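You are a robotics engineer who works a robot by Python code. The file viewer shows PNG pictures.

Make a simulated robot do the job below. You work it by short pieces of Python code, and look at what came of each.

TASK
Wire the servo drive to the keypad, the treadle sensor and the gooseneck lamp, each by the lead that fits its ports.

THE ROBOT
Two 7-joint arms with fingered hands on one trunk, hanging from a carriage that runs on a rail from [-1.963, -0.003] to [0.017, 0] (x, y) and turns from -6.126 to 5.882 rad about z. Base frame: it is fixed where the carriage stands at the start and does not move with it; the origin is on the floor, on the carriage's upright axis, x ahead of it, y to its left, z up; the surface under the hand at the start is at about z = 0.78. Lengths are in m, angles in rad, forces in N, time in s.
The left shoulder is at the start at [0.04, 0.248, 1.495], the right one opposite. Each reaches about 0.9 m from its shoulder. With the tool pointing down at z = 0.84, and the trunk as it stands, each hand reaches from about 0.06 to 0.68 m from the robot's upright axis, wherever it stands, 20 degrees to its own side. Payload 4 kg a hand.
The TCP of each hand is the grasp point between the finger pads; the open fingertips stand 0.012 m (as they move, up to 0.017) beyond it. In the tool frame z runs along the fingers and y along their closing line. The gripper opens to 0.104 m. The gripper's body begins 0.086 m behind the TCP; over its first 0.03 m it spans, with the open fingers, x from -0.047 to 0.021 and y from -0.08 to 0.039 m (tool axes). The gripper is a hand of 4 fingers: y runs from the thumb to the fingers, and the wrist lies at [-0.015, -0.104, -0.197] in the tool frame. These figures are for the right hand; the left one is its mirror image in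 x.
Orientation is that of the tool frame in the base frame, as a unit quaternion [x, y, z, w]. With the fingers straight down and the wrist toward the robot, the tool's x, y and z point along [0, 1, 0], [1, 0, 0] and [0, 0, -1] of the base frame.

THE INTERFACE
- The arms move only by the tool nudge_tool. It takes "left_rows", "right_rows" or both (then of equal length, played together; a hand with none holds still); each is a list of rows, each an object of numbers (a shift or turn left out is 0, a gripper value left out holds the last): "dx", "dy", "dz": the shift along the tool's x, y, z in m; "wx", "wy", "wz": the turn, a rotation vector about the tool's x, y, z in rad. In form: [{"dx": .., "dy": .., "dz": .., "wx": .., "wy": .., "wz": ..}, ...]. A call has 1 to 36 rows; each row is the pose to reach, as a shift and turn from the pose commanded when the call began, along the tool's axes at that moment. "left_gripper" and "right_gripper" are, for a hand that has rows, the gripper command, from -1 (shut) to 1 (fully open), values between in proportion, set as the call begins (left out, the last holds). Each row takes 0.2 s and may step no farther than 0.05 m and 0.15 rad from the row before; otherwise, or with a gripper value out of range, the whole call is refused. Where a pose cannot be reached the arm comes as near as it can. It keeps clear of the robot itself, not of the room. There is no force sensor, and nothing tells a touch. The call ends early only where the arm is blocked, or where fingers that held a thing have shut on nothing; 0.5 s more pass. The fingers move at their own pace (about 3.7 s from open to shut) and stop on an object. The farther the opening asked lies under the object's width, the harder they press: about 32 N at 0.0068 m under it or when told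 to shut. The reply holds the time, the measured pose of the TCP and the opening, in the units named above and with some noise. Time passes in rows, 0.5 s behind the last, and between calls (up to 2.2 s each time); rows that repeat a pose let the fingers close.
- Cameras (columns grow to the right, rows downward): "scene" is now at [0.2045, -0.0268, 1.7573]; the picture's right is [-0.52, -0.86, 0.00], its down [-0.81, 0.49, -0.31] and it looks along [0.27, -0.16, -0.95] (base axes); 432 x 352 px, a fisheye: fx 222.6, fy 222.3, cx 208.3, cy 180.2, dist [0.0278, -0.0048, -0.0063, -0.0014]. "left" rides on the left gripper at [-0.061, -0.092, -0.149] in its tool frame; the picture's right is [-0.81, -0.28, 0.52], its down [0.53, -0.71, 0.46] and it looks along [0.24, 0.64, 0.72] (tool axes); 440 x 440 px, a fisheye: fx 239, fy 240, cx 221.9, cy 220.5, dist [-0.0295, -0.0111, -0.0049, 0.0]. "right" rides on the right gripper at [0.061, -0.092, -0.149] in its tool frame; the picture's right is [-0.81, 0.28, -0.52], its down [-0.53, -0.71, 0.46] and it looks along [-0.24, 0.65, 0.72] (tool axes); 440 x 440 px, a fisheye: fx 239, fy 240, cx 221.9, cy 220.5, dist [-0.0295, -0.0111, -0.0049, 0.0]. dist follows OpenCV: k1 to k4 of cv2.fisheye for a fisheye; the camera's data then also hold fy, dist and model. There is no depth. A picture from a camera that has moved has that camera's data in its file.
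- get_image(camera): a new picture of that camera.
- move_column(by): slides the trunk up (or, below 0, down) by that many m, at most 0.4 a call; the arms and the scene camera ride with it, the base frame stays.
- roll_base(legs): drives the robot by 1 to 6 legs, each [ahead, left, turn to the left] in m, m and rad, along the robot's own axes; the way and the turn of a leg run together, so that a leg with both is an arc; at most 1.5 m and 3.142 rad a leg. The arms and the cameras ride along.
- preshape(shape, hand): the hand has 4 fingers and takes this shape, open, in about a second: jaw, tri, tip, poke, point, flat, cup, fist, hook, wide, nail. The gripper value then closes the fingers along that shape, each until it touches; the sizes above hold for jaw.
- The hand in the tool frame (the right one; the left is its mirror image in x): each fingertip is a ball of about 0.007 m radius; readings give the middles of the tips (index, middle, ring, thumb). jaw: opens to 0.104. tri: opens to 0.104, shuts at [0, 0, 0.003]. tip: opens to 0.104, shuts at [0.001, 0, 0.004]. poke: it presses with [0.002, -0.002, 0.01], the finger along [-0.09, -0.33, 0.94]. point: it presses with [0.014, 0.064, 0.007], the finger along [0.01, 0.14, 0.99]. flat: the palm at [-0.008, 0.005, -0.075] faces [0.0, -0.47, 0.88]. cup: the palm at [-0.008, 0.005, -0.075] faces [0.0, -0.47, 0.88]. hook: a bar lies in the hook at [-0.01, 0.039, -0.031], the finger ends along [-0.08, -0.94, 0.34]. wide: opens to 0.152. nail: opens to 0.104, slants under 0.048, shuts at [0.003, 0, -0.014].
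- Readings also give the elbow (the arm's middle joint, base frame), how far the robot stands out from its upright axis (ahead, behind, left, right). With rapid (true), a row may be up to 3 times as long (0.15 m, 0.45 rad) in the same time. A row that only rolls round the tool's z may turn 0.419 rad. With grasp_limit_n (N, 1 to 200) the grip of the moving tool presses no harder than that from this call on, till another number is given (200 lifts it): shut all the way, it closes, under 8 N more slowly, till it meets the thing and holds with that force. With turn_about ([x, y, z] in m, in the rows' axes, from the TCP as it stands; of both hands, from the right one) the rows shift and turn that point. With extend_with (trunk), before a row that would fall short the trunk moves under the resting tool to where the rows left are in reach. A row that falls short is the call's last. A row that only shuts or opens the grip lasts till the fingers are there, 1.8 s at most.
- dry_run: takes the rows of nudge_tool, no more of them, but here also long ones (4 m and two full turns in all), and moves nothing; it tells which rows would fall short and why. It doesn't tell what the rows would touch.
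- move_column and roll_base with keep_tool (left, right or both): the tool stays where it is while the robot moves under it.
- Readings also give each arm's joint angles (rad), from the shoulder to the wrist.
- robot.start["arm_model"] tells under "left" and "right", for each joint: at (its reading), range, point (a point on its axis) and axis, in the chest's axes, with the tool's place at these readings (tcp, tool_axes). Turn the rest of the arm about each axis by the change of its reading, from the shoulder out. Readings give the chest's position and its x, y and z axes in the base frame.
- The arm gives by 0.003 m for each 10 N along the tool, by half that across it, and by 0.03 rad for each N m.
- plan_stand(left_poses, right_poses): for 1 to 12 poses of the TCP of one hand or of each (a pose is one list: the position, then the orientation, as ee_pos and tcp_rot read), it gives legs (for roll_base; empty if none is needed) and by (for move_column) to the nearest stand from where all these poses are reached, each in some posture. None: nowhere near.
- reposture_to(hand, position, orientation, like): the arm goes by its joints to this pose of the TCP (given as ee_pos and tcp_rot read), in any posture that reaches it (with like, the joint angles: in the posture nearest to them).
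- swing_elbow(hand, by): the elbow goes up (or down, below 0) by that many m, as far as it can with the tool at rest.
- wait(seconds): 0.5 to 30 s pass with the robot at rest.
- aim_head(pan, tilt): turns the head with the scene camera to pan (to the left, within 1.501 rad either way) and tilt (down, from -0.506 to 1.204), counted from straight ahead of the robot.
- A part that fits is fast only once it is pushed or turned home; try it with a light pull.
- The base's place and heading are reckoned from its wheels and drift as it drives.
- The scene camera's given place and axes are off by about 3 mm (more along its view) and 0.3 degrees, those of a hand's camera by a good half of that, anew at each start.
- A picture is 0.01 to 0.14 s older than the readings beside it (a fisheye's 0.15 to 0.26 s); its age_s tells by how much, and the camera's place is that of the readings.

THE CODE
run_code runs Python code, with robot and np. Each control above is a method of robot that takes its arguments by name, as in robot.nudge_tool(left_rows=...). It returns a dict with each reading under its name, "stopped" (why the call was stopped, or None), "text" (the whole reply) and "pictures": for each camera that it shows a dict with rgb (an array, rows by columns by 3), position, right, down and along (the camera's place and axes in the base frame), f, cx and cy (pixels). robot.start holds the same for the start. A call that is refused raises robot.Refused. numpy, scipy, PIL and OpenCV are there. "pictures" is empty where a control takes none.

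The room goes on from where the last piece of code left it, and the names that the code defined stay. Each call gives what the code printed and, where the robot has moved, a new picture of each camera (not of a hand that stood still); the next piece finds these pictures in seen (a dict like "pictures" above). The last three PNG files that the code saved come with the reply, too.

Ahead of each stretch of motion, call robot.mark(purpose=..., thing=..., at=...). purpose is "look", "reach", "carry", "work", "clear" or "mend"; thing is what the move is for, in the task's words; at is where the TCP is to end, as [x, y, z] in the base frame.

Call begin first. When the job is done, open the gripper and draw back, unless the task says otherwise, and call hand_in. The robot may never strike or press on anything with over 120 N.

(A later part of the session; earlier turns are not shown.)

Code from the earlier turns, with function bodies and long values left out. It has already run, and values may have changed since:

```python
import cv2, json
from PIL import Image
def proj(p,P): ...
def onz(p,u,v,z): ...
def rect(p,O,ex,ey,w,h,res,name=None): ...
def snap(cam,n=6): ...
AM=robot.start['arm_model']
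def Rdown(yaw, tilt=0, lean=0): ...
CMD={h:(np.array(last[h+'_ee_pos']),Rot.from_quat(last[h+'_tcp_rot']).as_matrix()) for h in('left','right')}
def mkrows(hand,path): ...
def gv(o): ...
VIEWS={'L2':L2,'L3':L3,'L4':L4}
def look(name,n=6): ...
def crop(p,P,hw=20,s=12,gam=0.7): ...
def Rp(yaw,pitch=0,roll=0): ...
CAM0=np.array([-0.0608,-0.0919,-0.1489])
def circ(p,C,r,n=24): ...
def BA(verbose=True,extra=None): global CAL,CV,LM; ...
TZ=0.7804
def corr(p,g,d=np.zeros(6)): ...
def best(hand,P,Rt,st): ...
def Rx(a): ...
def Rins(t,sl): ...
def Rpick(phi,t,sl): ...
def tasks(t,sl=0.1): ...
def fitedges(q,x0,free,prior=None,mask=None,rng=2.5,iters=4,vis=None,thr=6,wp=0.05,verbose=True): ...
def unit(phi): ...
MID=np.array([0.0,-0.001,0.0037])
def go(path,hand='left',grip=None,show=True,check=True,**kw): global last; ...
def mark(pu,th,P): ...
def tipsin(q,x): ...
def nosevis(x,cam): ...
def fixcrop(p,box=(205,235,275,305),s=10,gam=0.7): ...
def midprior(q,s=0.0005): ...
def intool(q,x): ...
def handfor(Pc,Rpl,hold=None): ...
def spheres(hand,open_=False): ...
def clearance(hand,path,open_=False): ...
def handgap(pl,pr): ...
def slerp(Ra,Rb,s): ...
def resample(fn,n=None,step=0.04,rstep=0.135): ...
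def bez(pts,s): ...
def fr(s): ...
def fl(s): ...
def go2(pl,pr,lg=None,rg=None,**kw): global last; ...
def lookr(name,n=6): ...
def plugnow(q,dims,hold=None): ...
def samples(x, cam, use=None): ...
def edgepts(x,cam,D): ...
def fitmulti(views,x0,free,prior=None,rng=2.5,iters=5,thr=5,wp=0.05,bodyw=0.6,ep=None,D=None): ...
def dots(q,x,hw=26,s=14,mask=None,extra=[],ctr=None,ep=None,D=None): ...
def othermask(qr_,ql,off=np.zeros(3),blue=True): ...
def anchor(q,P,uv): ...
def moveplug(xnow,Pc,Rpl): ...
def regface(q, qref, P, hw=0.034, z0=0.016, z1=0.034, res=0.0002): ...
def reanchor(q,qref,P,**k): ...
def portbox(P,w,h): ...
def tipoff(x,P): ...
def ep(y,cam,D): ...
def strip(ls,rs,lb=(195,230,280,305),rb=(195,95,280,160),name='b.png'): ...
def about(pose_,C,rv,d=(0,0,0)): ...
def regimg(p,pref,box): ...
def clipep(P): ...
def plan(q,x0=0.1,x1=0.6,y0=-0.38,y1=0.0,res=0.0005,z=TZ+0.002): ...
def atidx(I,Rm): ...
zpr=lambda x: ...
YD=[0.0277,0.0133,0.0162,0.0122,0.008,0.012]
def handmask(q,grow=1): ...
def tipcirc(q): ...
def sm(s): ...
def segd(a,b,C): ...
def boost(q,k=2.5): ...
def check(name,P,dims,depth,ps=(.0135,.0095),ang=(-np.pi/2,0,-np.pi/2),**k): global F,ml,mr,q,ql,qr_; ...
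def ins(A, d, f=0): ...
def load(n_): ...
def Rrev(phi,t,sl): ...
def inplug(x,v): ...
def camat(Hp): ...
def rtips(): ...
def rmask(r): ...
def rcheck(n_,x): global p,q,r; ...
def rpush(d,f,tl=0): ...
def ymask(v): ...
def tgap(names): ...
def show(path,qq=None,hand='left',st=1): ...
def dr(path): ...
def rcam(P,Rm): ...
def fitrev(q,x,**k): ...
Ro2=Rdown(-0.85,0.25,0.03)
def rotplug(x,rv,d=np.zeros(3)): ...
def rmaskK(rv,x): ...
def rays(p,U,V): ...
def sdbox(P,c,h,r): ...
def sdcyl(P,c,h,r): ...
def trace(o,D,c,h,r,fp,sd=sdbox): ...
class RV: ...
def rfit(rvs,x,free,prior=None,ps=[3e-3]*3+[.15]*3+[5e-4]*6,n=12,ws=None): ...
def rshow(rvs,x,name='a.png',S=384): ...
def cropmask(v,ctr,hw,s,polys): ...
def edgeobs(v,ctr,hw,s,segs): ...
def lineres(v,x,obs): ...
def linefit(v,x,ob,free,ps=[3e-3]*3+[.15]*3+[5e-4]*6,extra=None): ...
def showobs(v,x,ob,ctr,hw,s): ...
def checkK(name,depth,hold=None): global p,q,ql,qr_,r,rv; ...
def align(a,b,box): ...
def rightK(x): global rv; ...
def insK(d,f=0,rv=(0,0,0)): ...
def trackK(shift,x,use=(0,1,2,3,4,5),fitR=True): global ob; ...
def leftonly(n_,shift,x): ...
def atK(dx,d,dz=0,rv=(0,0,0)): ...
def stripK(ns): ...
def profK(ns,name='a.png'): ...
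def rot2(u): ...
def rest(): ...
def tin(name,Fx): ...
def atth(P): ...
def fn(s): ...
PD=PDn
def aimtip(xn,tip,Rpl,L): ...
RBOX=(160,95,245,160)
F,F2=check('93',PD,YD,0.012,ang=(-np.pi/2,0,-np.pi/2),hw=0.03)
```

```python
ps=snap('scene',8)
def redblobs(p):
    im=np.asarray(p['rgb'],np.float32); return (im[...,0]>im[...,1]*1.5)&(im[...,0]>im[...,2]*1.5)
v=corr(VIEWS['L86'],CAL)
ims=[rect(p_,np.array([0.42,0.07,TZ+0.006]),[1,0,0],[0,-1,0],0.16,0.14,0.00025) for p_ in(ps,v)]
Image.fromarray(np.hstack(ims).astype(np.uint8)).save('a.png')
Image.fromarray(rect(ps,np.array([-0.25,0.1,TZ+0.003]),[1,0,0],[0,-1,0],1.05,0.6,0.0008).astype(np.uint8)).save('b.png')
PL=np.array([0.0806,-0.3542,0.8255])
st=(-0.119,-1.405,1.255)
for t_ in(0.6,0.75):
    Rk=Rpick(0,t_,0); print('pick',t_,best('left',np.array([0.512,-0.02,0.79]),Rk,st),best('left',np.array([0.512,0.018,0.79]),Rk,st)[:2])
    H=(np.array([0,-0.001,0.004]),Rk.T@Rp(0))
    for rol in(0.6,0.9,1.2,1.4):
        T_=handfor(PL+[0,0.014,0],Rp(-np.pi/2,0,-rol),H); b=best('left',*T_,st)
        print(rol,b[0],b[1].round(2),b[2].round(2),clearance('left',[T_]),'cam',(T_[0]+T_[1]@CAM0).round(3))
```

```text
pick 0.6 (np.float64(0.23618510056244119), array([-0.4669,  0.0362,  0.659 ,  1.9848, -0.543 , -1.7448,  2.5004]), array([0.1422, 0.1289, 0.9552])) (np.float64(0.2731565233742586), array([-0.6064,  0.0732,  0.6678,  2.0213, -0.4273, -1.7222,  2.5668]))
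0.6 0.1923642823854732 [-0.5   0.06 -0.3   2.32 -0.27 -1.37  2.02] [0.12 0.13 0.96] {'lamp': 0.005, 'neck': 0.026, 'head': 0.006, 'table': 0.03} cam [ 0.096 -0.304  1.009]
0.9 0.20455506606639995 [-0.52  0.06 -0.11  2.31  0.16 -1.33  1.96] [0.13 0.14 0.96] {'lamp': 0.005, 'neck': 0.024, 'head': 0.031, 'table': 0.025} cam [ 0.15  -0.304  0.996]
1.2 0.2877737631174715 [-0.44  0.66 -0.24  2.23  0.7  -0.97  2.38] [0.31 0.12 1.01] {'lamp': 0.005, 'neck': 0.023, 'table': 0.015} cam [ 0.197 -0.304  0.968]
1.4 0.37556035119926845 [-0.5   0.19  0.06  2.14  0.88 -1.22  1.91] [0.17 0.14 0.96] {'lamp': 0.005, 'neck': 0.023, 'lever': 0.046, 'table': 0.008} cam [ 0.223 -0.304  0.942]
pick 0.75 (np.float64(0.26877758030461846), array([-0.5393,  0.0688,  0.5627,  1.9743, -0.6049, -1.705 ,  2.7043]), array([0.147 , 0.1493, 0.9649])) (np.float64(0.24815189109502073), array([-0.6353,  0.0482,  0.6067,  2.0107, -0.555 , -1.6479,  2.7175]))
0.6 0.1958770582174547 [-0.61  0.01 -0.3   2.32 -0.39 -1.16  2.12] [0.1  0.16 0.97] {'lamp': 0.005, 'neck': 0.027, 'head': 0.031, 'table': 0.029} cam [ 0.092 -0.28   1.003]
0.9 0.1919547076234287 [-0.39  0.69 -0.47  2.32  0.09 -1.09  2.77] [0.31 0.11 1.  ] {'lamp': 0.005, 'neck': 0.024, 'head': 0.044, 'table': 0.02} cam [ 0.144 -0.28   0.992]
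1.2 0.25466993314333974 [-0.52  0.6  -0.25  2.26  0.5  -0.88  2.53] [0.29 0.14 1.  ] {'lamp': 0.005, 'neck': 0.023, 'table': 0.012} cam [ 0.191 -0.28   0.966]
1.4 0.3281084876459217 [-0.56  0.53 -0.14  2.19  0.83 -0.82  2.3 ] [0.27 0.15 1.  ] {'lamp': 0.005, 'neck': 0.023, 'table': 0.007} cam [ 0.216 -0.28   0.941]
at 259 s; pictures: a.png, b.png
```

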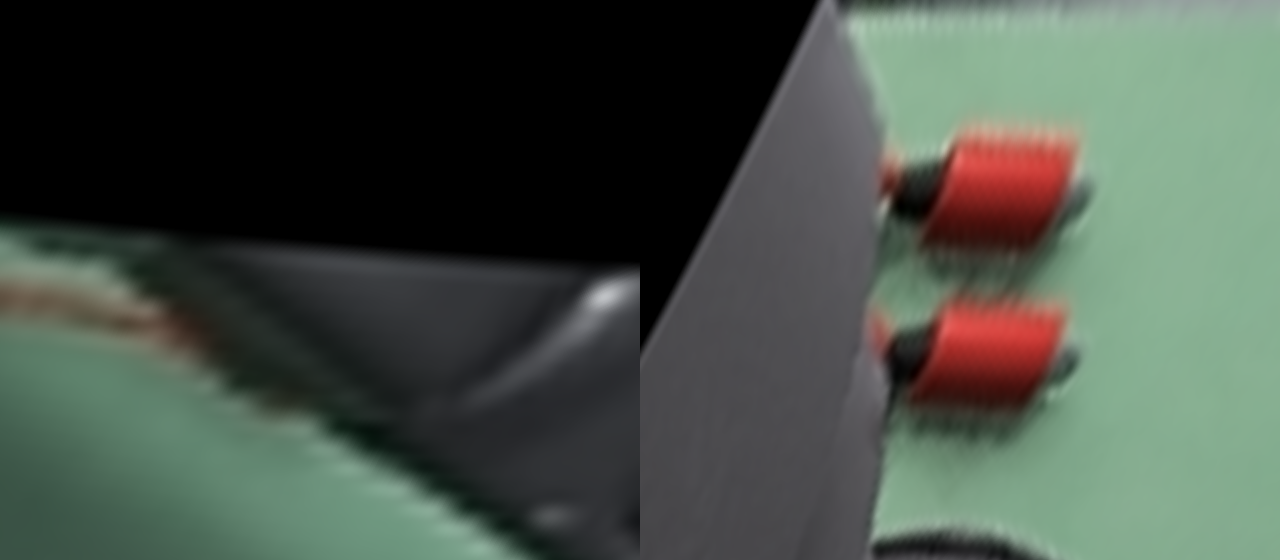

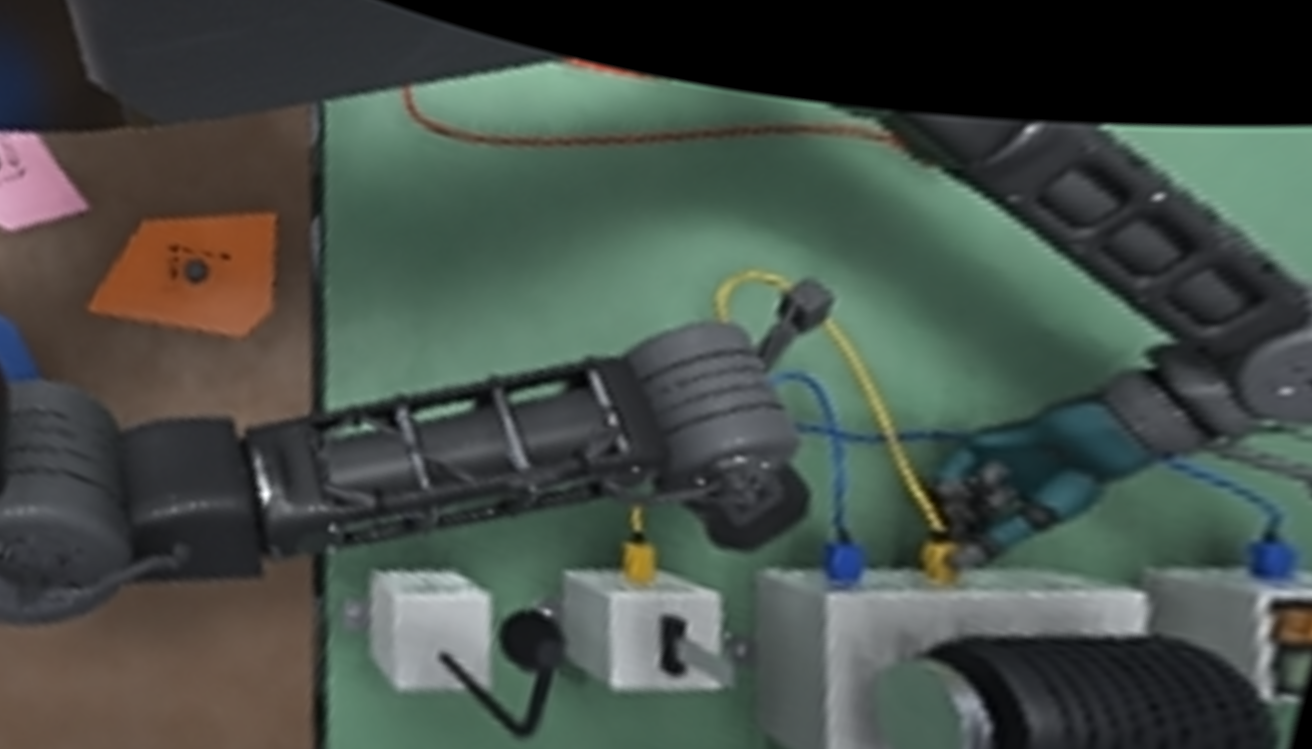

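```python
Ra=Rpick(0,0.72,0); Pa=np.array([0.509,-0.019,TZ+0.008])-Ra@MID+[-0.008,0,0.032]
B0=atK(0.9,13,0.8,(0.008,0,0))
pl=[B0,(B0[0]+[0.0003,0,0.0005],B0[1]),(B0[0]+[0.002,0.001,0.001],B0[1]),(B0[0]+[0.013,0.005,0.002],B0[1]),(B0[0]+[0.03,0.013,0.005],B0[1])]
S=pl[-1]
def fn(s): return (bez([S[0],S[0]+[0.03,0.04,0.09],Pa+[-0.01,-0.07,0.11],Pa],s),slerp(S[1],Ra,sm((s-0.03)/0.93)))
pl+=resample(fn,step=0.04,rstep=0.135); n=len(pl)
Pol=np.array([-0.075,-0.252,0.858]); Rol=Ro2
Pr0=CMD['right'][0]
pr=[(Pr0+(Pol-Pr0)*sm((k-5)/(n-5))+[0,0.02*np.sin(np.pi*sm((k-5)/(n-5))),0.015*np.sin(np.pi*sm((k-5)/(n-5)))],Rol) for k in range(1,n+1)]
print(n,clearance('left',pl[5:]),clearance('right',pr),handgap(pl,pr))
show(pl,st=3); show(pr,hand='right',st=4)
print(robot.dry_run(left_rows=mkrows('left',pl),right_rows=mkrows('right',pr))['text'][:600])
print(AM['left']['range'],AM['right']['range'])
```

```text
22 {'drive': 0.047, 'table': 0.034} {'head': 0.041, 'treadle': 0.044, 'lever': 0.043, 'puzzle': 0.033} 0.174
[ 0.472 -0.332  0.825] [-0.08  0.53  0.66  1.26  1.3  -1.58  1.4 ] el [0.31 0.03 0.98] wr [ 0.589 -0.184  0.943] 0.0
[ 0.485 -0.327  0.827] [-0.13  0.63  0.58  1.22  1.44 -1.51  1.39] el [0.33 0.04 1.  ] wr [ 0.602 -0.179  0.945] 0.0
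[ 0.512 -0.278  0.875] [-0.4   0.69  0.73  1.49  1.46 -1.47  1.62] el [0.34 0.11 1.03] wr [ 0.599 -0.132  1.02 ] 0.0
[ 0.511 -0.23   0.895] [-0.58  0.57  0.88  1.88  1.12 -1.5   1.99] el [0.31 0.16 1.03] wr [ 0.532 -0.108  1.081] 0.0
[ 0.508 -0.186  0.901] [-0.55  0.42  0.88  2.14  0.67 -1.69  2.22] el [0.26 0.16 1.  ] wr [ 0.463 -0.111  1.107] 0.0
[ 0.504 -0.141  0.899] [-0.42  0.2   0.8   2.28  0.08 -1.87  2.22] el [0.2  0.12 0.96] wr [ 0.405 -0.129  1.099] 0.0
[ 0.499 -0.091  0.884] [-0.25 -0.12  0.77  2.27 -0.61 -1.76  2.1 ] el [0.11 0.06 0.93] wr [ 0.367 -0.147  1.055] 0.0
[ 0.499 -0.018  0.823] [-0.24 -0.32  0.87  2.11 -0.91 -1.48  2.29] el [0.05 0.04 0.94] wr [ 0.357 -0.122  0.961] 0.0
[ 0.272 -0.252  0.85 ] [ 0.75 -0.33 -1.52  1.3   0.3  -1.15  1.19] el [-0.19 -0.26  1.04] wr [ 0.182 -0.201  1.047] 0.0
[ 0.272 -0.252  0.85 ] [ 0.66 -0.34 -1.45  1.3   0.22 -1.17  1.11] el [-0.19 -0.24  1.02] wr [ 0.182 -0.201  1.047] 0.0
[ 0.224 -0.244  0.857] [ 0.59 -0.19 -1.42  1.54  0.17 -1.26  1.09] el [-0.24 -0.24  1.  ] wr [ 0.133 -0.192  1.055] 0.0
[ 0.114 -0.232  0.868] [ 0.48  0.11 -1.39  1.97  0.13 -1.38  1.06] el [-0.34 -0.24  0.97] wr [ 0.024 -0.181  1.066] 0.0
[-0.003 -0.24   0.865] [ 0.35  0.47 -1.29  2.29  0.14 -1.33  0.98] el [-0.46 -0.21  0.97] wr [-0.093 -0.189  1.063] 0.0
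[-0.072 -0.251  0.858] [ 0.25  0.71 -1.18  2.41  0.2  -1.2   0.91] el [-0.53 -0.19  1.  ] wr [-0.162 -0.2    1.056] 0.0
[-0.075 -0.252  0.858] [ 0.24  0.72 -1.17  2.41  0.2  -1.19  0.91] el [-0.54 -0.18  1.  ] wr [-0.165 -0.201  1.056] 0.0
every row is in reach
left fingertips at the last pose, as now bent (base frame): [[0.504, -0.008, 0.824], [0.455, -0.021, 0.864], [0.438, -0.023, 0.858], [0.503, -0.031, 0.824]]
right fingertips at the last pose, as now bent (base frame): [[-0.058, -0.268, 0.854], [-0.092, -0.263, 0.902], [-0.107, -0.273, 0.906], [-0.091, -0.232, 0.856]]
[[-1.15192, 2.96706], [-0.40143, 2.56563], [-2.56563, 2.56563], [0.03491, 2.51327], [-2.86234, 2.86234], [-2.00713, 2.00713], [-3.00197, 3.00197]] [[-1.15192, 2.96706], [-0.40143, 2.56563], [-2.56563, 2.56563], [0.03491, 2.51327], [-2.86234, 2.86234], [-2.00713, 2.00713], [-3.00197, 3.00197]]
at 259 s; pictures: scene
```

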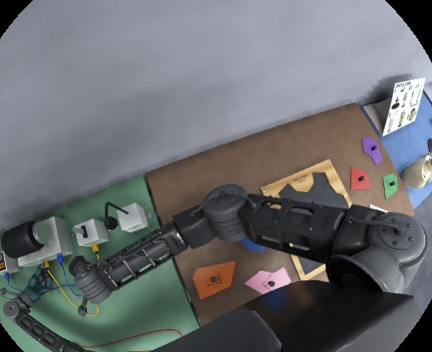

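```python
for uv in[(962/2.5,338/2.5),(1045/2.5,290/2.5),(1020/2.5,450/2.5),(1040/2.5,470/2.5)]:
    print([onz(ps,*uv,z).round(2) for z in(0.79,0.9,1.0)])
Pol=np.array([-0.055,-0.262,0.856]); Rol=Rdown(-1.0,0.25,0.03)
c=rcam(Pol,Rol); print(c['position'],proj(c,PL),proj(c,PL+[0,0.06,0.015]),np.linalg.norm(c['position']-PL))
```

```text
[array([-1.07, -0.33,  0.79]), array([-0.93, -0.31,  0.9 ]), array([-0.79, -0.3 ,  1.  ])]
[array([-1.51, -0.35,  0.79]), array([-1.29, -0.33,  0.9 ]), array([-1.1 , -0.31,  1.  ])]
[array([-1.07, -0.09,  0.79]), array([-0.92, -0.11,  0.9 ]), array([-0.79, -0.12,  1.  ])]
[array([-1.1 , -0.03,  0.79]), array([-0.95, -0.06,  0.9 ]), array([-0.82, -0.08,  1.  ])]
[-0.0835 -0.1768  1.018 ] [200.452 153.655] [161.2715 157.4127] 0.30894618205698626
at 259 s; pictures: none, as the robot has not moved
```

```python
mark('clear','yellow lead plug in the drive',pl[4][0])
go(pl[:5],'left',grip=gv(0.025))
r94=lookr('R94',6); p94=look('L94',6)
pl2=pl[5:]; n=len(pl2); Rr0=CMD['right'][1]
pr=[(Pr0+(Pol-Pr0)*sm(k/n)+np.array([0,0.025,0.015])*np.sin(np.pi*sm(k/n)),slerp(Rr0,Rol,sm(k/n))) for k in range(1,n+1)]
print(clearance('right',pr))
mark('reach','red lead plug for the gooseneck lamp',Pa)
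go2(pl2,pr)
p=look('L95',10); q=corr(p,CAL); r=lookr('R95',10)
Image.fromarray(np.hstack([crop(corr(p94,CAL),PD+[0,0.014,0],30,10),crop(r94,PD+[0,0.014,0],30,10),crop(r,PL,30,10)])).save('b.png')
Image.fromarray(crop(q,np.array([0.509,-0.005,TZ+0.006]),50,10)).save('a.png')
```

```text
t 261.0 stopped None pos [ 0.5028 -0.3196  0.8298] err mm [ 1.2 -0.6 -0.1] rot err [ 0.0049 -0.0024  0.002 ] open 0.0282 
 q [-0.014, 0.559, 0.717, 1.157, 1.251, -1.646, 1.335] elbow [0.3227, 0.0133, 0.9892] chest [-0.12, 0.0006, 1.2548] tips [-0.0005, 0.0202, 0.004] [0.0002, -0.0211, 0.0027]
L94 cam in tool [-0.061  -0.0922 -0.1501]
{'head': 0.043, 'treadle': 0.045, 'lever': 0.044, 'puzzle': 0.031}
t 265.0 None [] [-0.1201, -0.001, 1.2546]
left [ 0.4987 -0.0213  0.8255] [ 0.1 -3.3  2.3] [ 0.0014 -0.0013 -0.0037] 0.0282 [-0.62, 0.157, 0.527, 2.105, -0.496, -1.85, 2.712] [0.1712, 0.1744, 0.9815]
right [-0.0546 -0.2616  0.8571] [0.4 0.4 1.1] [0.0002 0.0007 0.0071] 0.0359 [0.717, 0.684, -1.616, 2.358, 0.147, -1.241, 1.419] [-0.5071, -0.285, 1.0473]
L95 cam in tool [-0.062  -0.0922 -0.1493]
at 265 s; pictures: scene, right, left, b.png, a.png
```

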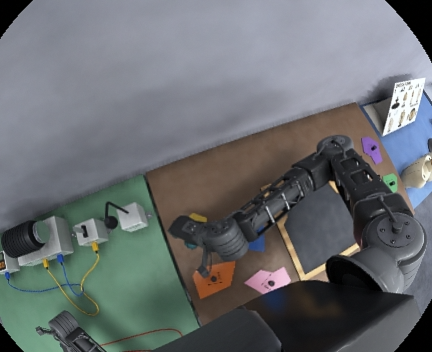

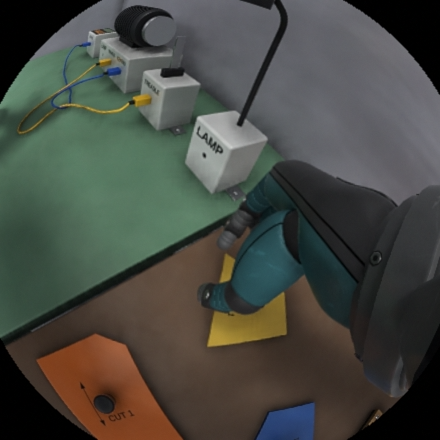

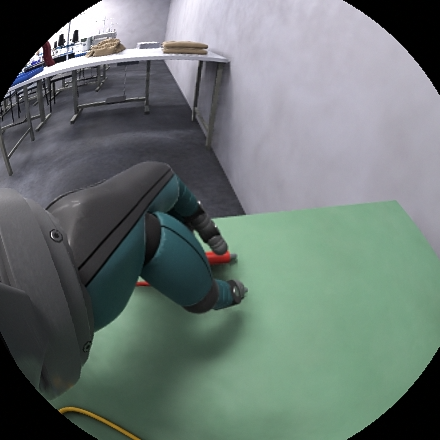

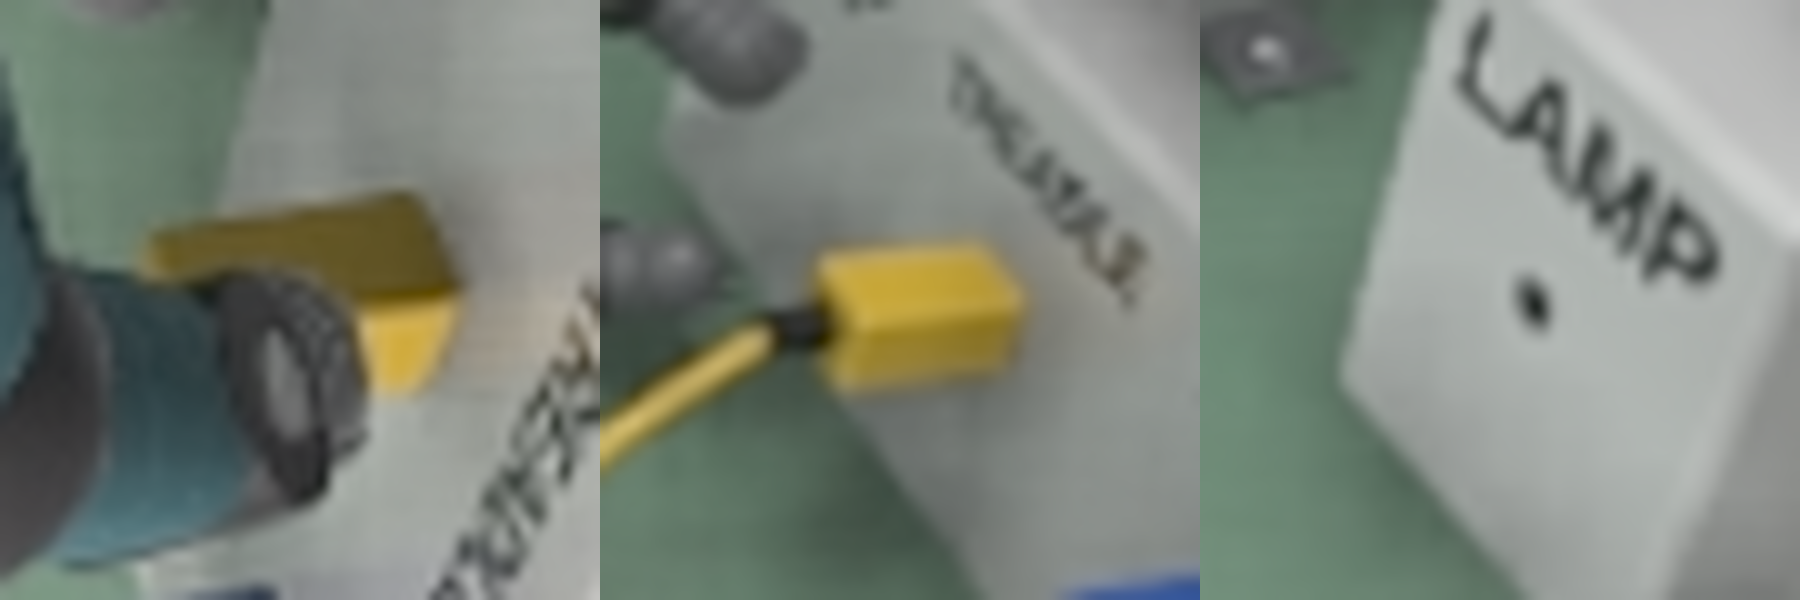

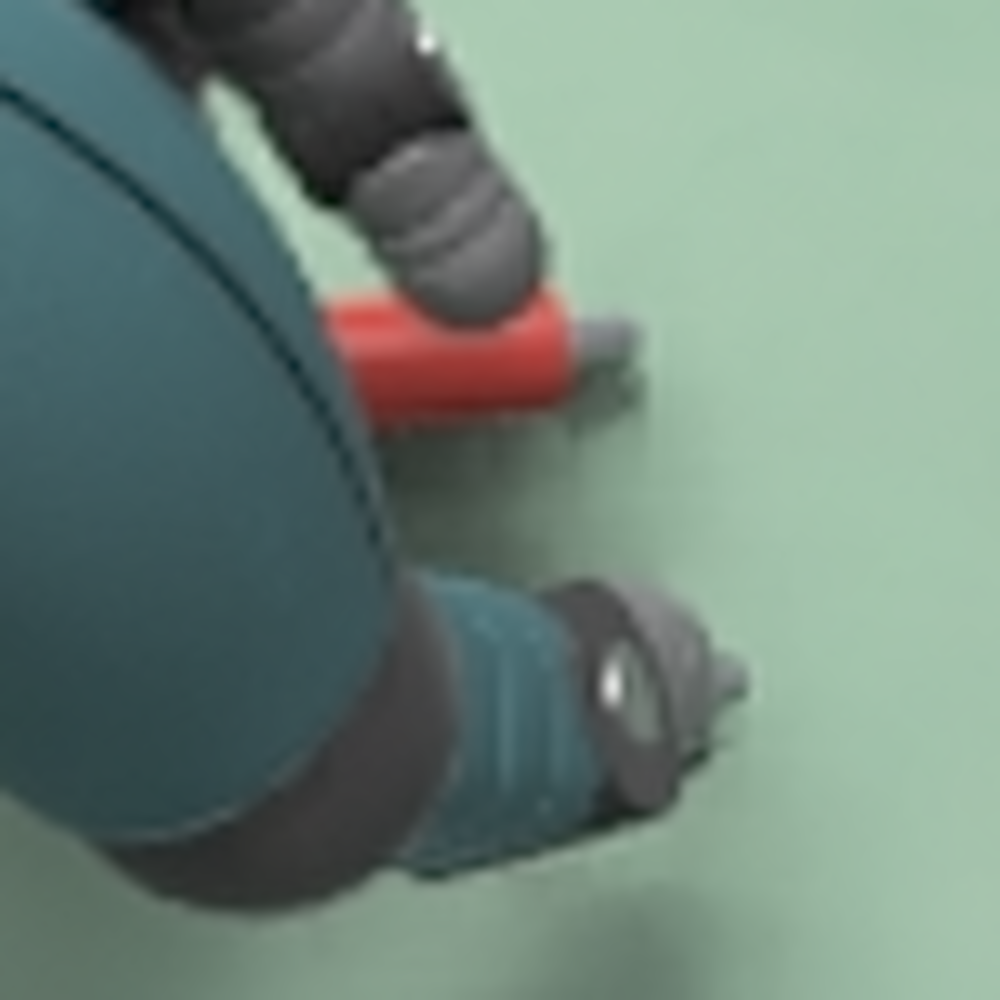

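```python
DC=np.array([(0,k,s) for k in(0,1) for s in np.linspace(-0.8,0.8,12)]+[(1,k,s) for k in(0,1) for s in np.linspace(-0.7,0.7,5)]+[(0,k,a) for k in(2,3) for a in np.linspace(0,2*np.pi,20,endpoint=False)]+[(1,2,a) for a in np.linspace(0,2*np.pi,12,endpoint=False)])
def cylpts(y,cam,D):
    a=Rp(*y[3:6])[:,0]; pt=D[:,0].astype(int); kd=D[:,1].astype(int); s=D[:,2]
    c=y[:3]+np.array([0,y[6]/2+y[9]/2])[pt][:,None]*a; h=np.array([y[6],y[9]])[pt]/2; rr=np.array([y[7],y[10]])[pt]/2
    v=cam-y[:3]; v=v-a*(v@a); v/=np.linalg.norm(v); w=np.cross(a,v)
    th=np.where(kd==0,np.pi/2,np.where(kd==1,-np.pi/2,s)); ax=np.where(kd<2,s,np.where(kd==2,1,-1))
    nrm=np.cos(th)[:,None]*v+np.sin(th)[:,None]*w
    P=c+(ax*h)[:,None]*a+rr[:,None]*nrm
    e=np.where((kd<2)[:,None],a,np.cross(a,nrm))
    dv=cam-P; dv/=np.linalg.norm(dv,axis=1)[:,None]
    capvis=(dv@a)*ax>0
    ok=(kd<2)|(capvis&(np.cos(th)<-0.35))|(~capvis&(np.cos(th)>0.35))
    S=P[:,None]+np.linspace(0.0005,0.03,40)[None,:,None]*dv[:,None]-y[:3]; sa=S@a; sr=np.linalg.norm(S-sa[...,None]*a,axis=2)
    ok&=~((pt==1)&((np.abs(sa)<y[6]/2+0.001)&(sr<y[7]/2+0.0005)).any(1))
    ok&=~((pt==0)&((sa<-y[6]/2)&(sr<0.0045)).any(1))
    return P,e,ok
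RD=np.array([0.030,0.012,0.012,0.0095,0.0055,0.0055])
u0,v0=np.round(proj(q,np.array([0.509,-0.005,TZ+0.006]))).astype(int)
cp=lambda x,y:(u0-50+(x+.5)/10-.5,v0-50+(y+.5)/10-.5)
print('tip a',onz(q,*cp(742,677),TZ+0.006),'tip b',onz(q,*cp(635,343),TZ+0.006))
ml=handmask(q); C=q['T']+q['Rt']@q['tips'][0]; cv2.fillConvexPoly(ml,np.round(proj(q,np.array([e[0] for e in circ(q,C,0.0085)]))).astype(np.int32),1)
v86=corr(VIEWS['L86'],CAL)
xb=np.r_[0.510,0.019,TZ+0.006,0,0,0,RD]
pri=lambda y:[(y[2]-TZ-y[7]/2)/0.0002]
Fb=fitmulti([(q,ml)],xb,[0,1,2,3,7,9,10],prior=pri,ep=cylpts,D=DC,rng=4,thr=4)
Fb86=fitmulti([(v86,None)],Fb,[0,1,2,3,6,7],prior=pri,ep=cylpts,D=DC,rng=3)
xa=Fb86.copy(); xa[:2]=[0.507,-0.02]
Fa86=fitmulti([(v86,None)],xa,[0,1,2,3,6,7],prior=pri,ep=cylpts,D=DC,rng=3)
Image.fromarray(np.hstack([dots(q,Fb,hw=22,mask=ml,ep=cylpts,D=DC),dots(v86,Fb86,hw=22,ep=cylpts,D=DC),dots(v86,Fa86,hw=22,ep=cylpts,D=DC)])).save('a.png')
```

```text
tip a [ 0.5252 -0.028   0.7864] tip b [0.5275 0.0112 0.7864]
n [21] cost 3.2 [ 0.5073  0.0195  0.7831 -0.1466  0.      0.      0.03    0.0054  0.012
  0.0109 -0.      0.0055] sd [0.0003 0.0002 0.0003 0.0116 0.0004 0.02   0.0003]
n [38] cost 13.0 [ 0.5195  0.0063  0.7901  0.1926  0.      0.     -0.0098  0.0194  0.012
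  0.0109 -0.      0.0055] sd [0.0007 0.0006 0.0003 0.039  0.0013 0.0004]
n [41] cost 17.0 [ 0.511  -0.0107  0.7895  0.1786  0.      0.     -0.0192  0.0183  0.012
  0.0109 -0.      0.0055] sd [0.0005 0.0005 0.0003 0.0348 0.001  0.0004]
at 265 s; pictures: a.png
```

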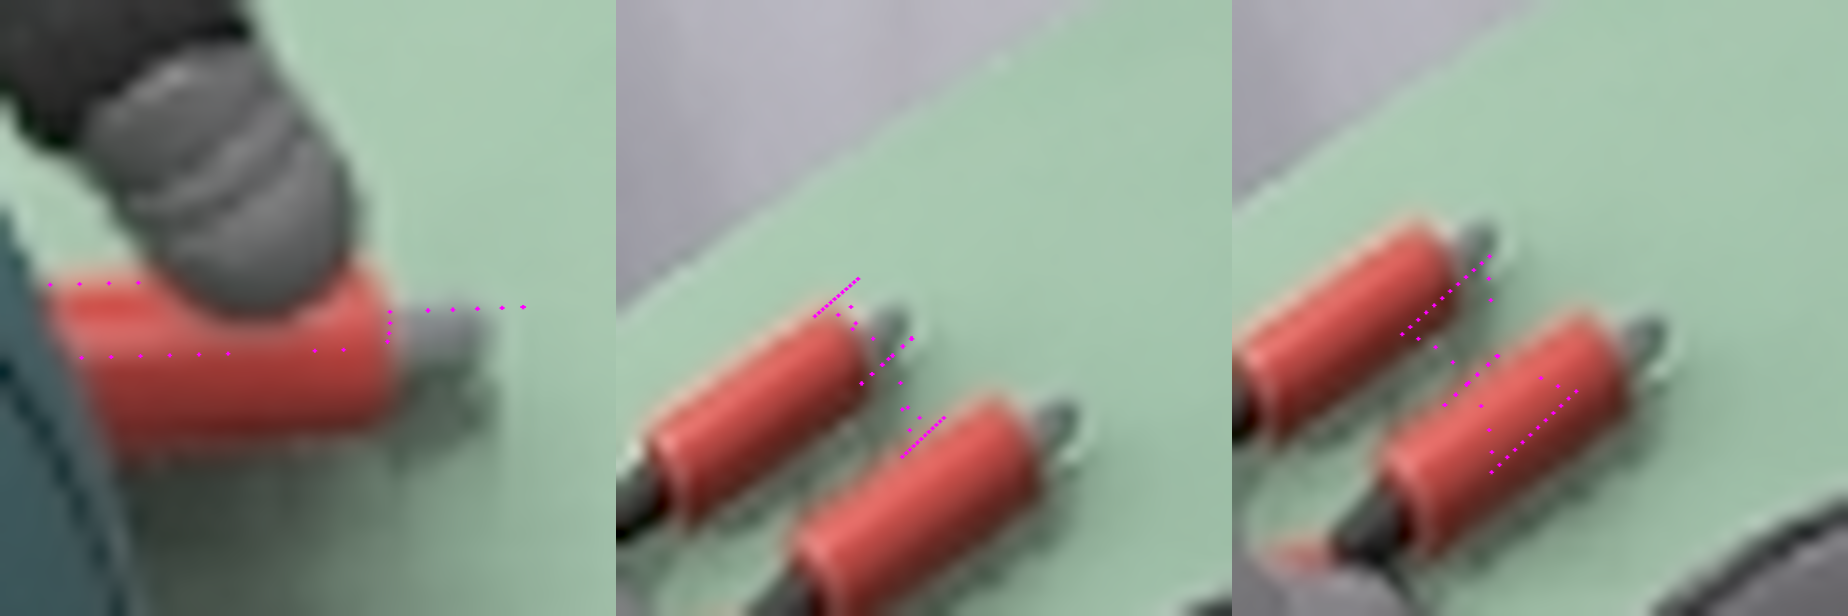

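```python
RD=np.array([0.029,0.0118,0.0118,0.0085,0.0055,0.0055])
def fromtip(tip,yaw,pitch=0,dims=None):
    d=RD if dims is None else dims; return np.r_[np.array(tip)-Rp(yaw,pitch)[:,0]*(d[0]/2+d[3]),yaw,pitch,0,d]
Fb=fitmulti([(q,ml)],fromtip([0.5275,0.0112,TZ+0.0059],-0.12),[0,1,2,3,7,9],prior=pri,ep=cylpts,D=DC,rng=2,thr=4,wp=0.3)
print(onz(v86,*(np.round(proj(v86,Fb86[:3]+Rp(*Fb86[3:6])[:,0]*0.01))-22+np.array([760-616,415])/14),TZ+.006),onz(v86,*(np.round(proj(v86,Fb86[:3]+Rp(*Fb86[3:6])[:,0]*0.01))-22+np.array([917-616,508])/14),TZ+.006))
cb=onz(v86,*(np.round(proj(v86,Fb86[:3]+Rp(*Fb86[3:6])[:,0]*0.01))-22.5+np.array([760-616,415])/14),TZ+.006); ca=onz(v86,*(np.round(proj(v86,Fb86[:3]+Rp(*Fb86[3:6])[:,0]*0.01))-22.5+np.array([917-616,508])/14),TZ+.006)
DB=DC[DC[:,0]==0]
Gb=fitmulti([(v86,None)],np.r_[cb,-0.1,0,0,RD],[0,1,2,3,6,7],prior=pri,ep=cylpts,D=DB,rng=2,wp=0.3)
Ga=fitmulti([(v86,None)],np.r_[ca,-0.1,0,0,RD],[0,1,2,3,6,7],prior=pri,ep=cylpts,D=DB,rng=2,wp=0.3)
Image.fromarray(np.hstack([dots(q,Fb,hw=22,mask=ml,ep=cylpts,D=DC),dots(v86,Gb,hw=22,ep=cylpts,D=DC),dots(v86,Ga,hw=22,ep=cylpts,D=DC)])).save('a.png')
# other stored views that show the near red plug
out=[]
for k,v in VIEWS.items():
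    if k[0]!='L' or 'ee' not in v: continue
    vv=corr(v,CAL); d=Ga[:3]-vv['position']
    if d@vv['along']<0.5*np.linalg.norm(d): continue
    u_,v_=np.round(proj(vv,Ga[:3])).astype(int)
    if 5<u_<435 and 5<v_<435 and redblobs(vv)[v_-3:v_+4,u_-3:u_+4].mean()>0.3: out.append((round(float(np.linalg.norm(d)),2),k,round(float(-d[2]/np.linalg.norm(d)),2)))
print(sorted(out))
```

```text
n [29] cost 22.6 [ 0.5055  0.0152  0.7853 -0.1402  0.      0.      0.029   0.0099  0.0118
  0.0075  0.0055  0.0055] sd [0.0003 0.0003 0.0003 0.0145 0.0004 0.0003]
[0.5086 0.0186 0.7864] [ 0.5067 -0.0201  0.7864]
n [33] cost 0.7 [ 0.5084  0.0202  0.7867 -0.0657  0.      0.      0.0274  0.0126  0.0118
  0.0085  0.0055  0.0055] sd [0.0005 0.0006 0.0002 0.0504 0.0008 0.0003]
n [32] cost 2.7 [ 0.5061 -0.0205  0.7868 -0.0914  0.      0.      0.0263  0.0129  0.0118
  0.0085  0.0055  0.0055] sd [0.0005 0.0005 0.0002 0.0444 0.0009 0.0003]
[(0.26, 'L12', 0.77), (0.26, 'L69', 0.54), (0.26, 'L70', 0.55), (0.27, 'L10', 0.74), (0.27, 'L11', 0.74), (0.27, 'L13', 0.74), (0.27, 'L14', 0.74), (0.27, 'L55', 0.22), (0.27, 'L56', 0.22), (0.28, 'L9', 0.73), (0.29, 'L37', 0.52), (0.29, 'L37b', 0.52), (0.29, 'L40', 0.52), (0.3, 'L41', 0.51), (0.3, 'L8', 0.59), (0.3, 'L8b', 0.59), (0.31, 'L36', 0.63), (0.31, 'L7', 0.57), (0.31, 'L7b', 0.57), (0.32, 'L16', 0.48), (0.32, 'L17', 0.48), (0.32, 'L17b', 0.48), (0.32, 'L18', 0.48), (0.32, 'L18b', 0.48), (0.32, 'L19', 0.48), (0.32, 'L20', 0.48), (0.32, 'L20b', 0.48), (0.32, 'L21', 0.48), (0.32, 'L21b', 0.48), (0.32, 'L6', 0.53), (0.33, 'L15', 0.49), (0.34, 'L5', 0.61), (0.36, 'L86', 0.48), (0.37, 'L82', 0.4), (0.37, 'L83', 0.39), (0.37, 'L85', 0.45), (0.62, 'L2', 0.96)]
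at 265 s; pictures: a.png
```

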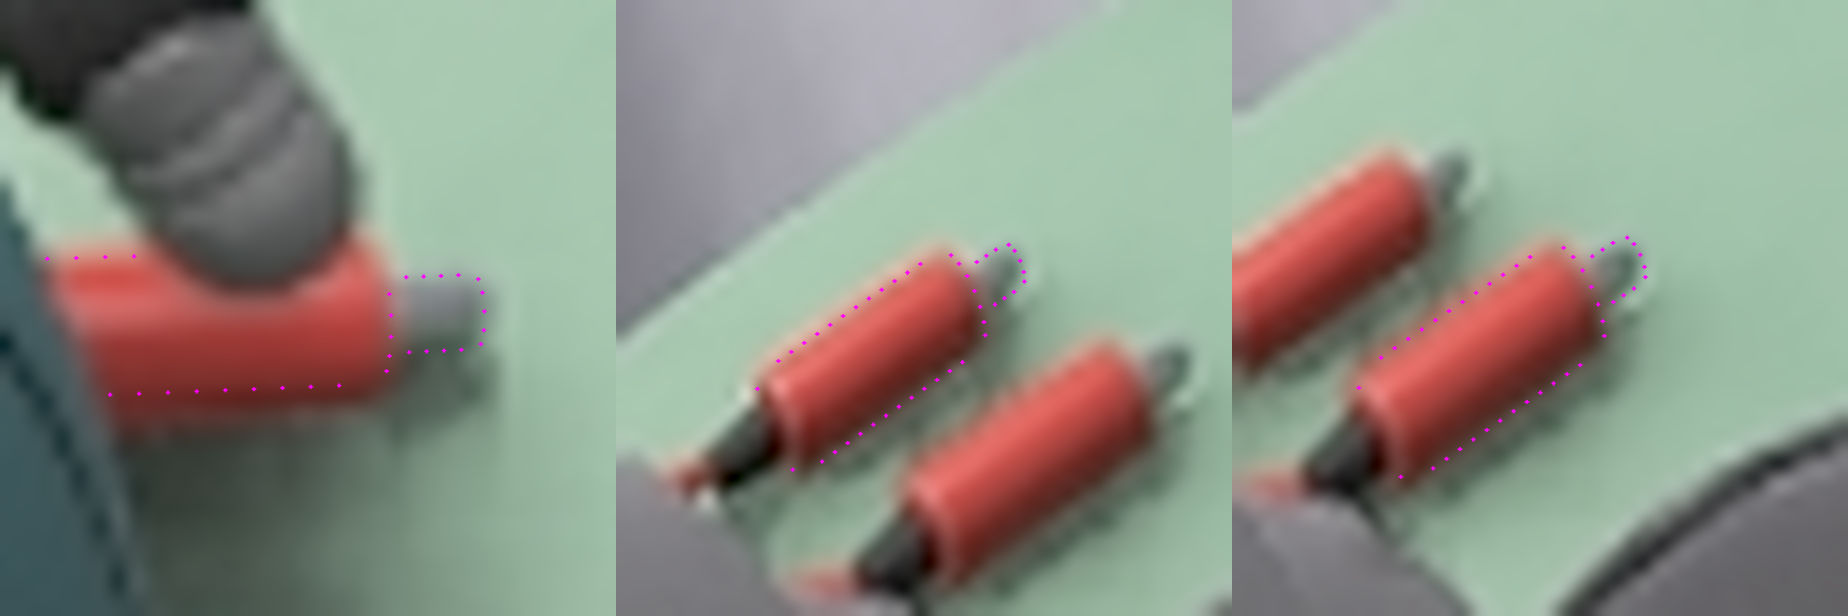

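```python
RD=np.array([0.0277,0.012,0.012,0.0085,0.0055,0.0055])
ims=[];res={'a':[],'b':[]}
import io,contextlib
for k in['L12','L10','L9','L69','L36','L7','L37']:
    vv=corr(VIEWS[k],CAL); rb=redblobs(vv).astype(np.uint8); rb=cv2.morphologyEx(rb,cv2.MORPH_OPEN,np.ones((5,5),np.uint8))
    nl,lab,stt,cen=cv2.connectedComponentsWithStats(rb)
    for nm,G in(('a',Ga),('b',Gb)):
        j=1+np.argmin(np.linalg.norm(cen[1:]-proj(vv,G[:3]),axis=1)); c=onz(vv,*cen[j],TZ+0.006)
        if np.linalg.norm(c-G[:3])>0.012: continue
        with contextlib.redirect_stdout(io.StringIO()):
            g=fitmulti([(vv,None)],np.r_[c,-0.12,0,0,RD],[0,1,2,3,6,7,9],prior=pri,ep=cylpts,D=DC,rng=1.6,wp=0.3)
        res[nm].append(g); print(k,nm,g[[0,1,3,6,7,9]].round(4))
        if k in('L12','L69'): ims.append(dots(vv,g,hw=22,s=11,ep=cylpts,D=DC,ctr=g[:3]))
for nm in res: print(nm,np.median(res[nm],0).round(4))
Image.fromarray(np.hstack(ims)).save('a.png')
```

```text
L12 a [ 0.5035 -0.0242 -0.0718  0.0283  0.0126  0.0085]
L12 b [ 0.5068  0.0159 -0.0725  0.0273  0.0126  0.0081]
L10 a [ 0.5023 -0.023  -0.081   0.0279  0.0126  0.0085]
L10 b [ 0.5057  0.0169 -0.0766  0.0273  0.0125  0.0081]
L9 a [ 0.5029 -0.0239 -0.0875  0.0274  0.0127  0.0082]
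L9 b [ 0.5055  0.0163 -0.0705  0.0279  0.0126  0.008 ]
L69 a [ 0.5027 -0.026  -0.1308  0.0271  0.0121  0.007 ]
L69 b [ 0.5048  0.0134 -0.1287  0.028   0.0126  0.0072]
L36 a [ 0.5051 -0.0229 -0.0743  0.0277  0.0125  0.0073]
L36 b [ 0.5084  0.0173 -0.0829  0.0276  0.0124  0.007 ]
L7 a [ 0.5037 -0.0247 -0.1033  0.0267  0.0132  0.0087]
L7 b [ 0.5069  0.0157 -0.079   0.0263  0.0127  0.008 ]
L37 a [ 0.5022 -0.0291 -0.0861  0.0269  0.0133  0.0087]
L37 b [ 0.5049  0.011  -0.0794  0.0275  0.0127  0.0085]
a [ 0.5029 -0.0242  0.7867 -0.0861  0.      0.      0.0274  0.0126  0.012
  0.0085  0.0055  0.0055]
b [ 0.5057  0.0159  0.7867 -0.079   0.      0.      0.0275  0.0126  0.012
  0.008   0.0055  0.0055]
at 265 s; pictures: a.png
```

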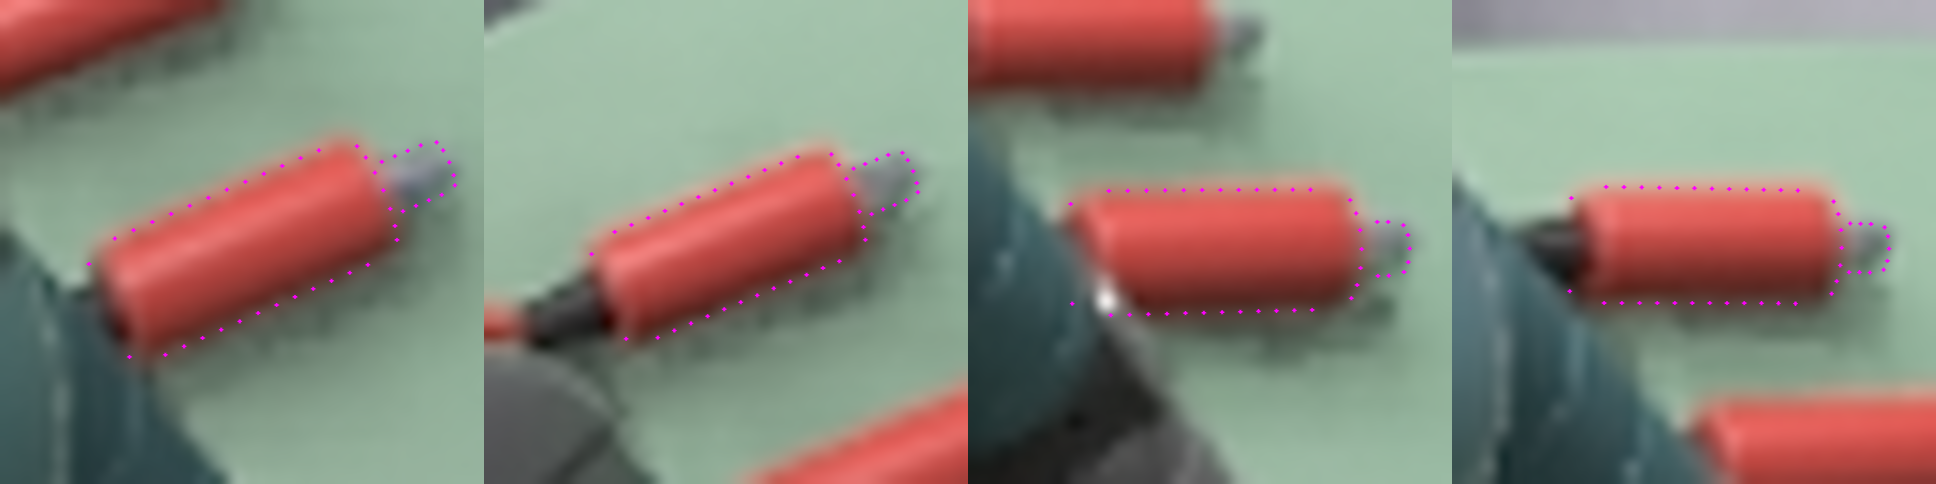

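```python
RD=np.array([0.0277,0.0123,0.0123,0.0085,0.0055,0.0055])
Ra=Rpick(-0.085,0.72,0.0); ca=np.array([0.5018,-0.0255,TZ+0.0085])
Pg=ca-Ra@MID-[0,-0.001,0.0015]
mark('reach','red lead plug for the gooseneck lamp',Pg)
A0=CMD['left']
pl=[(A0[0]+(Pg-A0[0])*np.array([min(1,s*1.3),min(1,s*1.3),s]),slerp(A0[1],Ra,min(1,s*1.3))) for s in(0.35,0.7,0.9,1)]
go(pl,'left',grip=gv(0.022))
p=look('L96',10); q=corr(p,CAL)
def fmask(q):
    m=handmask(q); return m
ml=fmask(q)
Fa=fitmulti([(q,ml)],np.r_[0.5033,-0.0258,TZ+0.0062,-0.085,0,0,RD],[0,1,3],ep=cylpts,D=DC,rng=2,thr=4,wp=0.3)
print(tipsin(q,Fa).round(1))
Image.fromarray(np.hstack([crop(q,Fa[:3],36,11),dots(q,Fa,hw=36,s=11,mask=ml,ep=cylpts,D=DC,ctr=Fa[:3])])).save('a.png')
```

```text
t 266.3 stopped None pos [ 0.5004 -0.0238  0.7926] err mm [ 0.9 -0.5  2.4] rot err [0.0032 0.0016 0.0028] open 0.0199 
 q [-0.646, 0.159, 0.482, 2.033, -0.499, -1.731, 2.752] elbow [0.1686, 0.1831, 0.9855] chest [-0.1202, -0.0008, 1.2546] tips [0.0004, 0.0165, 0.0039] [0.001, -0.0198, 0.0021]
L96 cam in tool [-0.0588 -0.0932 -0.1481]
n [32] cost 15.3 [ 0.5012 -0.0251  0.7866 -0.0911  0.      0.      0.0277  0.0123  0.0123
  0.0085  0.0055  0.0055] sd [0.0001 0.0001 0.0097]
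[[  0.7  16.8   1.4]
 [ -0.6 -19.5   2.3]]
at 266 s; pictures: scene, left, a.png
```

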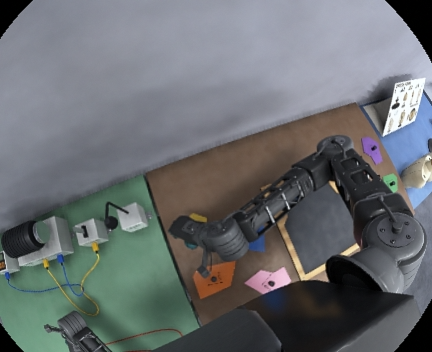

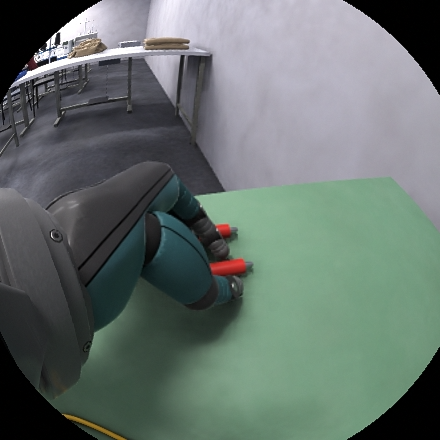

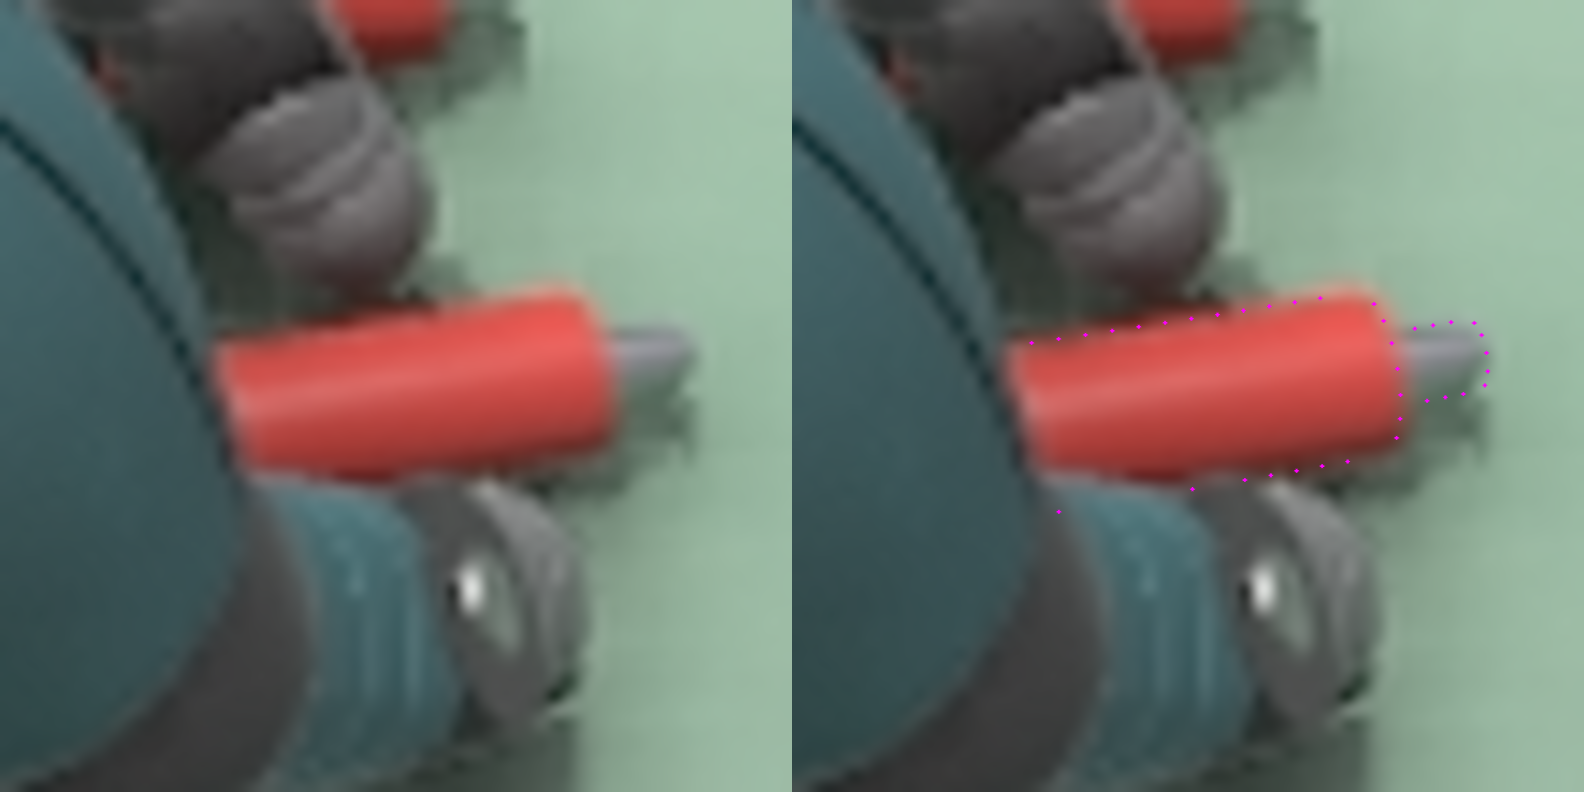

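```python
Pg2=Pg+[-0.0018,0.0005,-0.0022]
mark('reach','red lead plug for the gooseneck lamp',Pg2)
go([(Pg2,Ra)],'left')
p=look('L97',6); q=corr(p,CAL); print(q['T'],tipsin(q,Fa).round(1))
go([(Pg2,Ra)]*2,'left',grip=-1,grasp_limit_n=7)
p=look('L98',10); q=corr(p,CAL); ml=fmask(q)
Fa2=fitmulti([(q,ml)],Fa,[0,1,3],ep=cylpts,D=DC,rng=2,thr=4,wp=0.3)
print(q['T'],tipsin(q,Fa2).round(1))
Image.fromarray(np.hstack([fixcrop(VIEWS[k],(195,230,265,305),8) for k in('L96','L97','L98')])).save('b.png')
Image.fromarray(dots(q,Fa2,hw=30,s=11,mask=ml,ep=cylpts,D=DC,ctr=Fa[:3])).save('a.png')
```

```text
t 267.0 stopped None pos [ 0.4994 -0.0236  0.791 ] err mm [ 1.7 -0.8  3. ] rot err [ 0.0031 -0.0003  0.0028] open 0.0243 
 q [-0.648, 0.155, 0.48, 2.032, -0.504, -1.728, 2.756] elbow [0.1674, 0.1793, 0.986] chest [-0.1199, -0.0008, 1.2547] tips [0.0004, 0.0165, 0.0039] [-0.0017, -0.019, 0.003]
L97 cam in tool [-0.059  -0.093  -0.1489]
[ 0.4985 -0.0245  0.7901] [[ -0.6  16.9   0.3]
 [  0.7 -18.6   2.3]]
t 268.7 stopped None pos [ 0.4992 -0.0236  0.7911] err mm [ 1.5 -0.8  3.1] rot err [ 0.0031 -0.0003  0.0028] open 0.0082 
 q [-0.648, 0.154, 0.48, 2.033, -0.504, -1.728, 2.756] elbow [0.1674, 0.1793, 0.986] chest [-0.1199, -0.0009, 1.2547] tips [-0.0013, 0.0115, 0.0039] [-0.0016, -0.011, 0.0031]
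L98 cam in tool [-0.0591 -0.0929 -0.1489]
n [30] cost 15.5 [ 0.5017 -0.0258  0.7866 -0.0627  0.      0.      0.0277  0.0123  0.0123
  0.0085  0.0055  0.0055] sd [0.0001 0.0001 0.0092]
[ 0.4983 -0.0245  0.7901] [[  0.3  12.5   1.5]
 [ -0.4 -10.    2.3]]
at 269 s; pictures: scene, left, b.png, a.png
```

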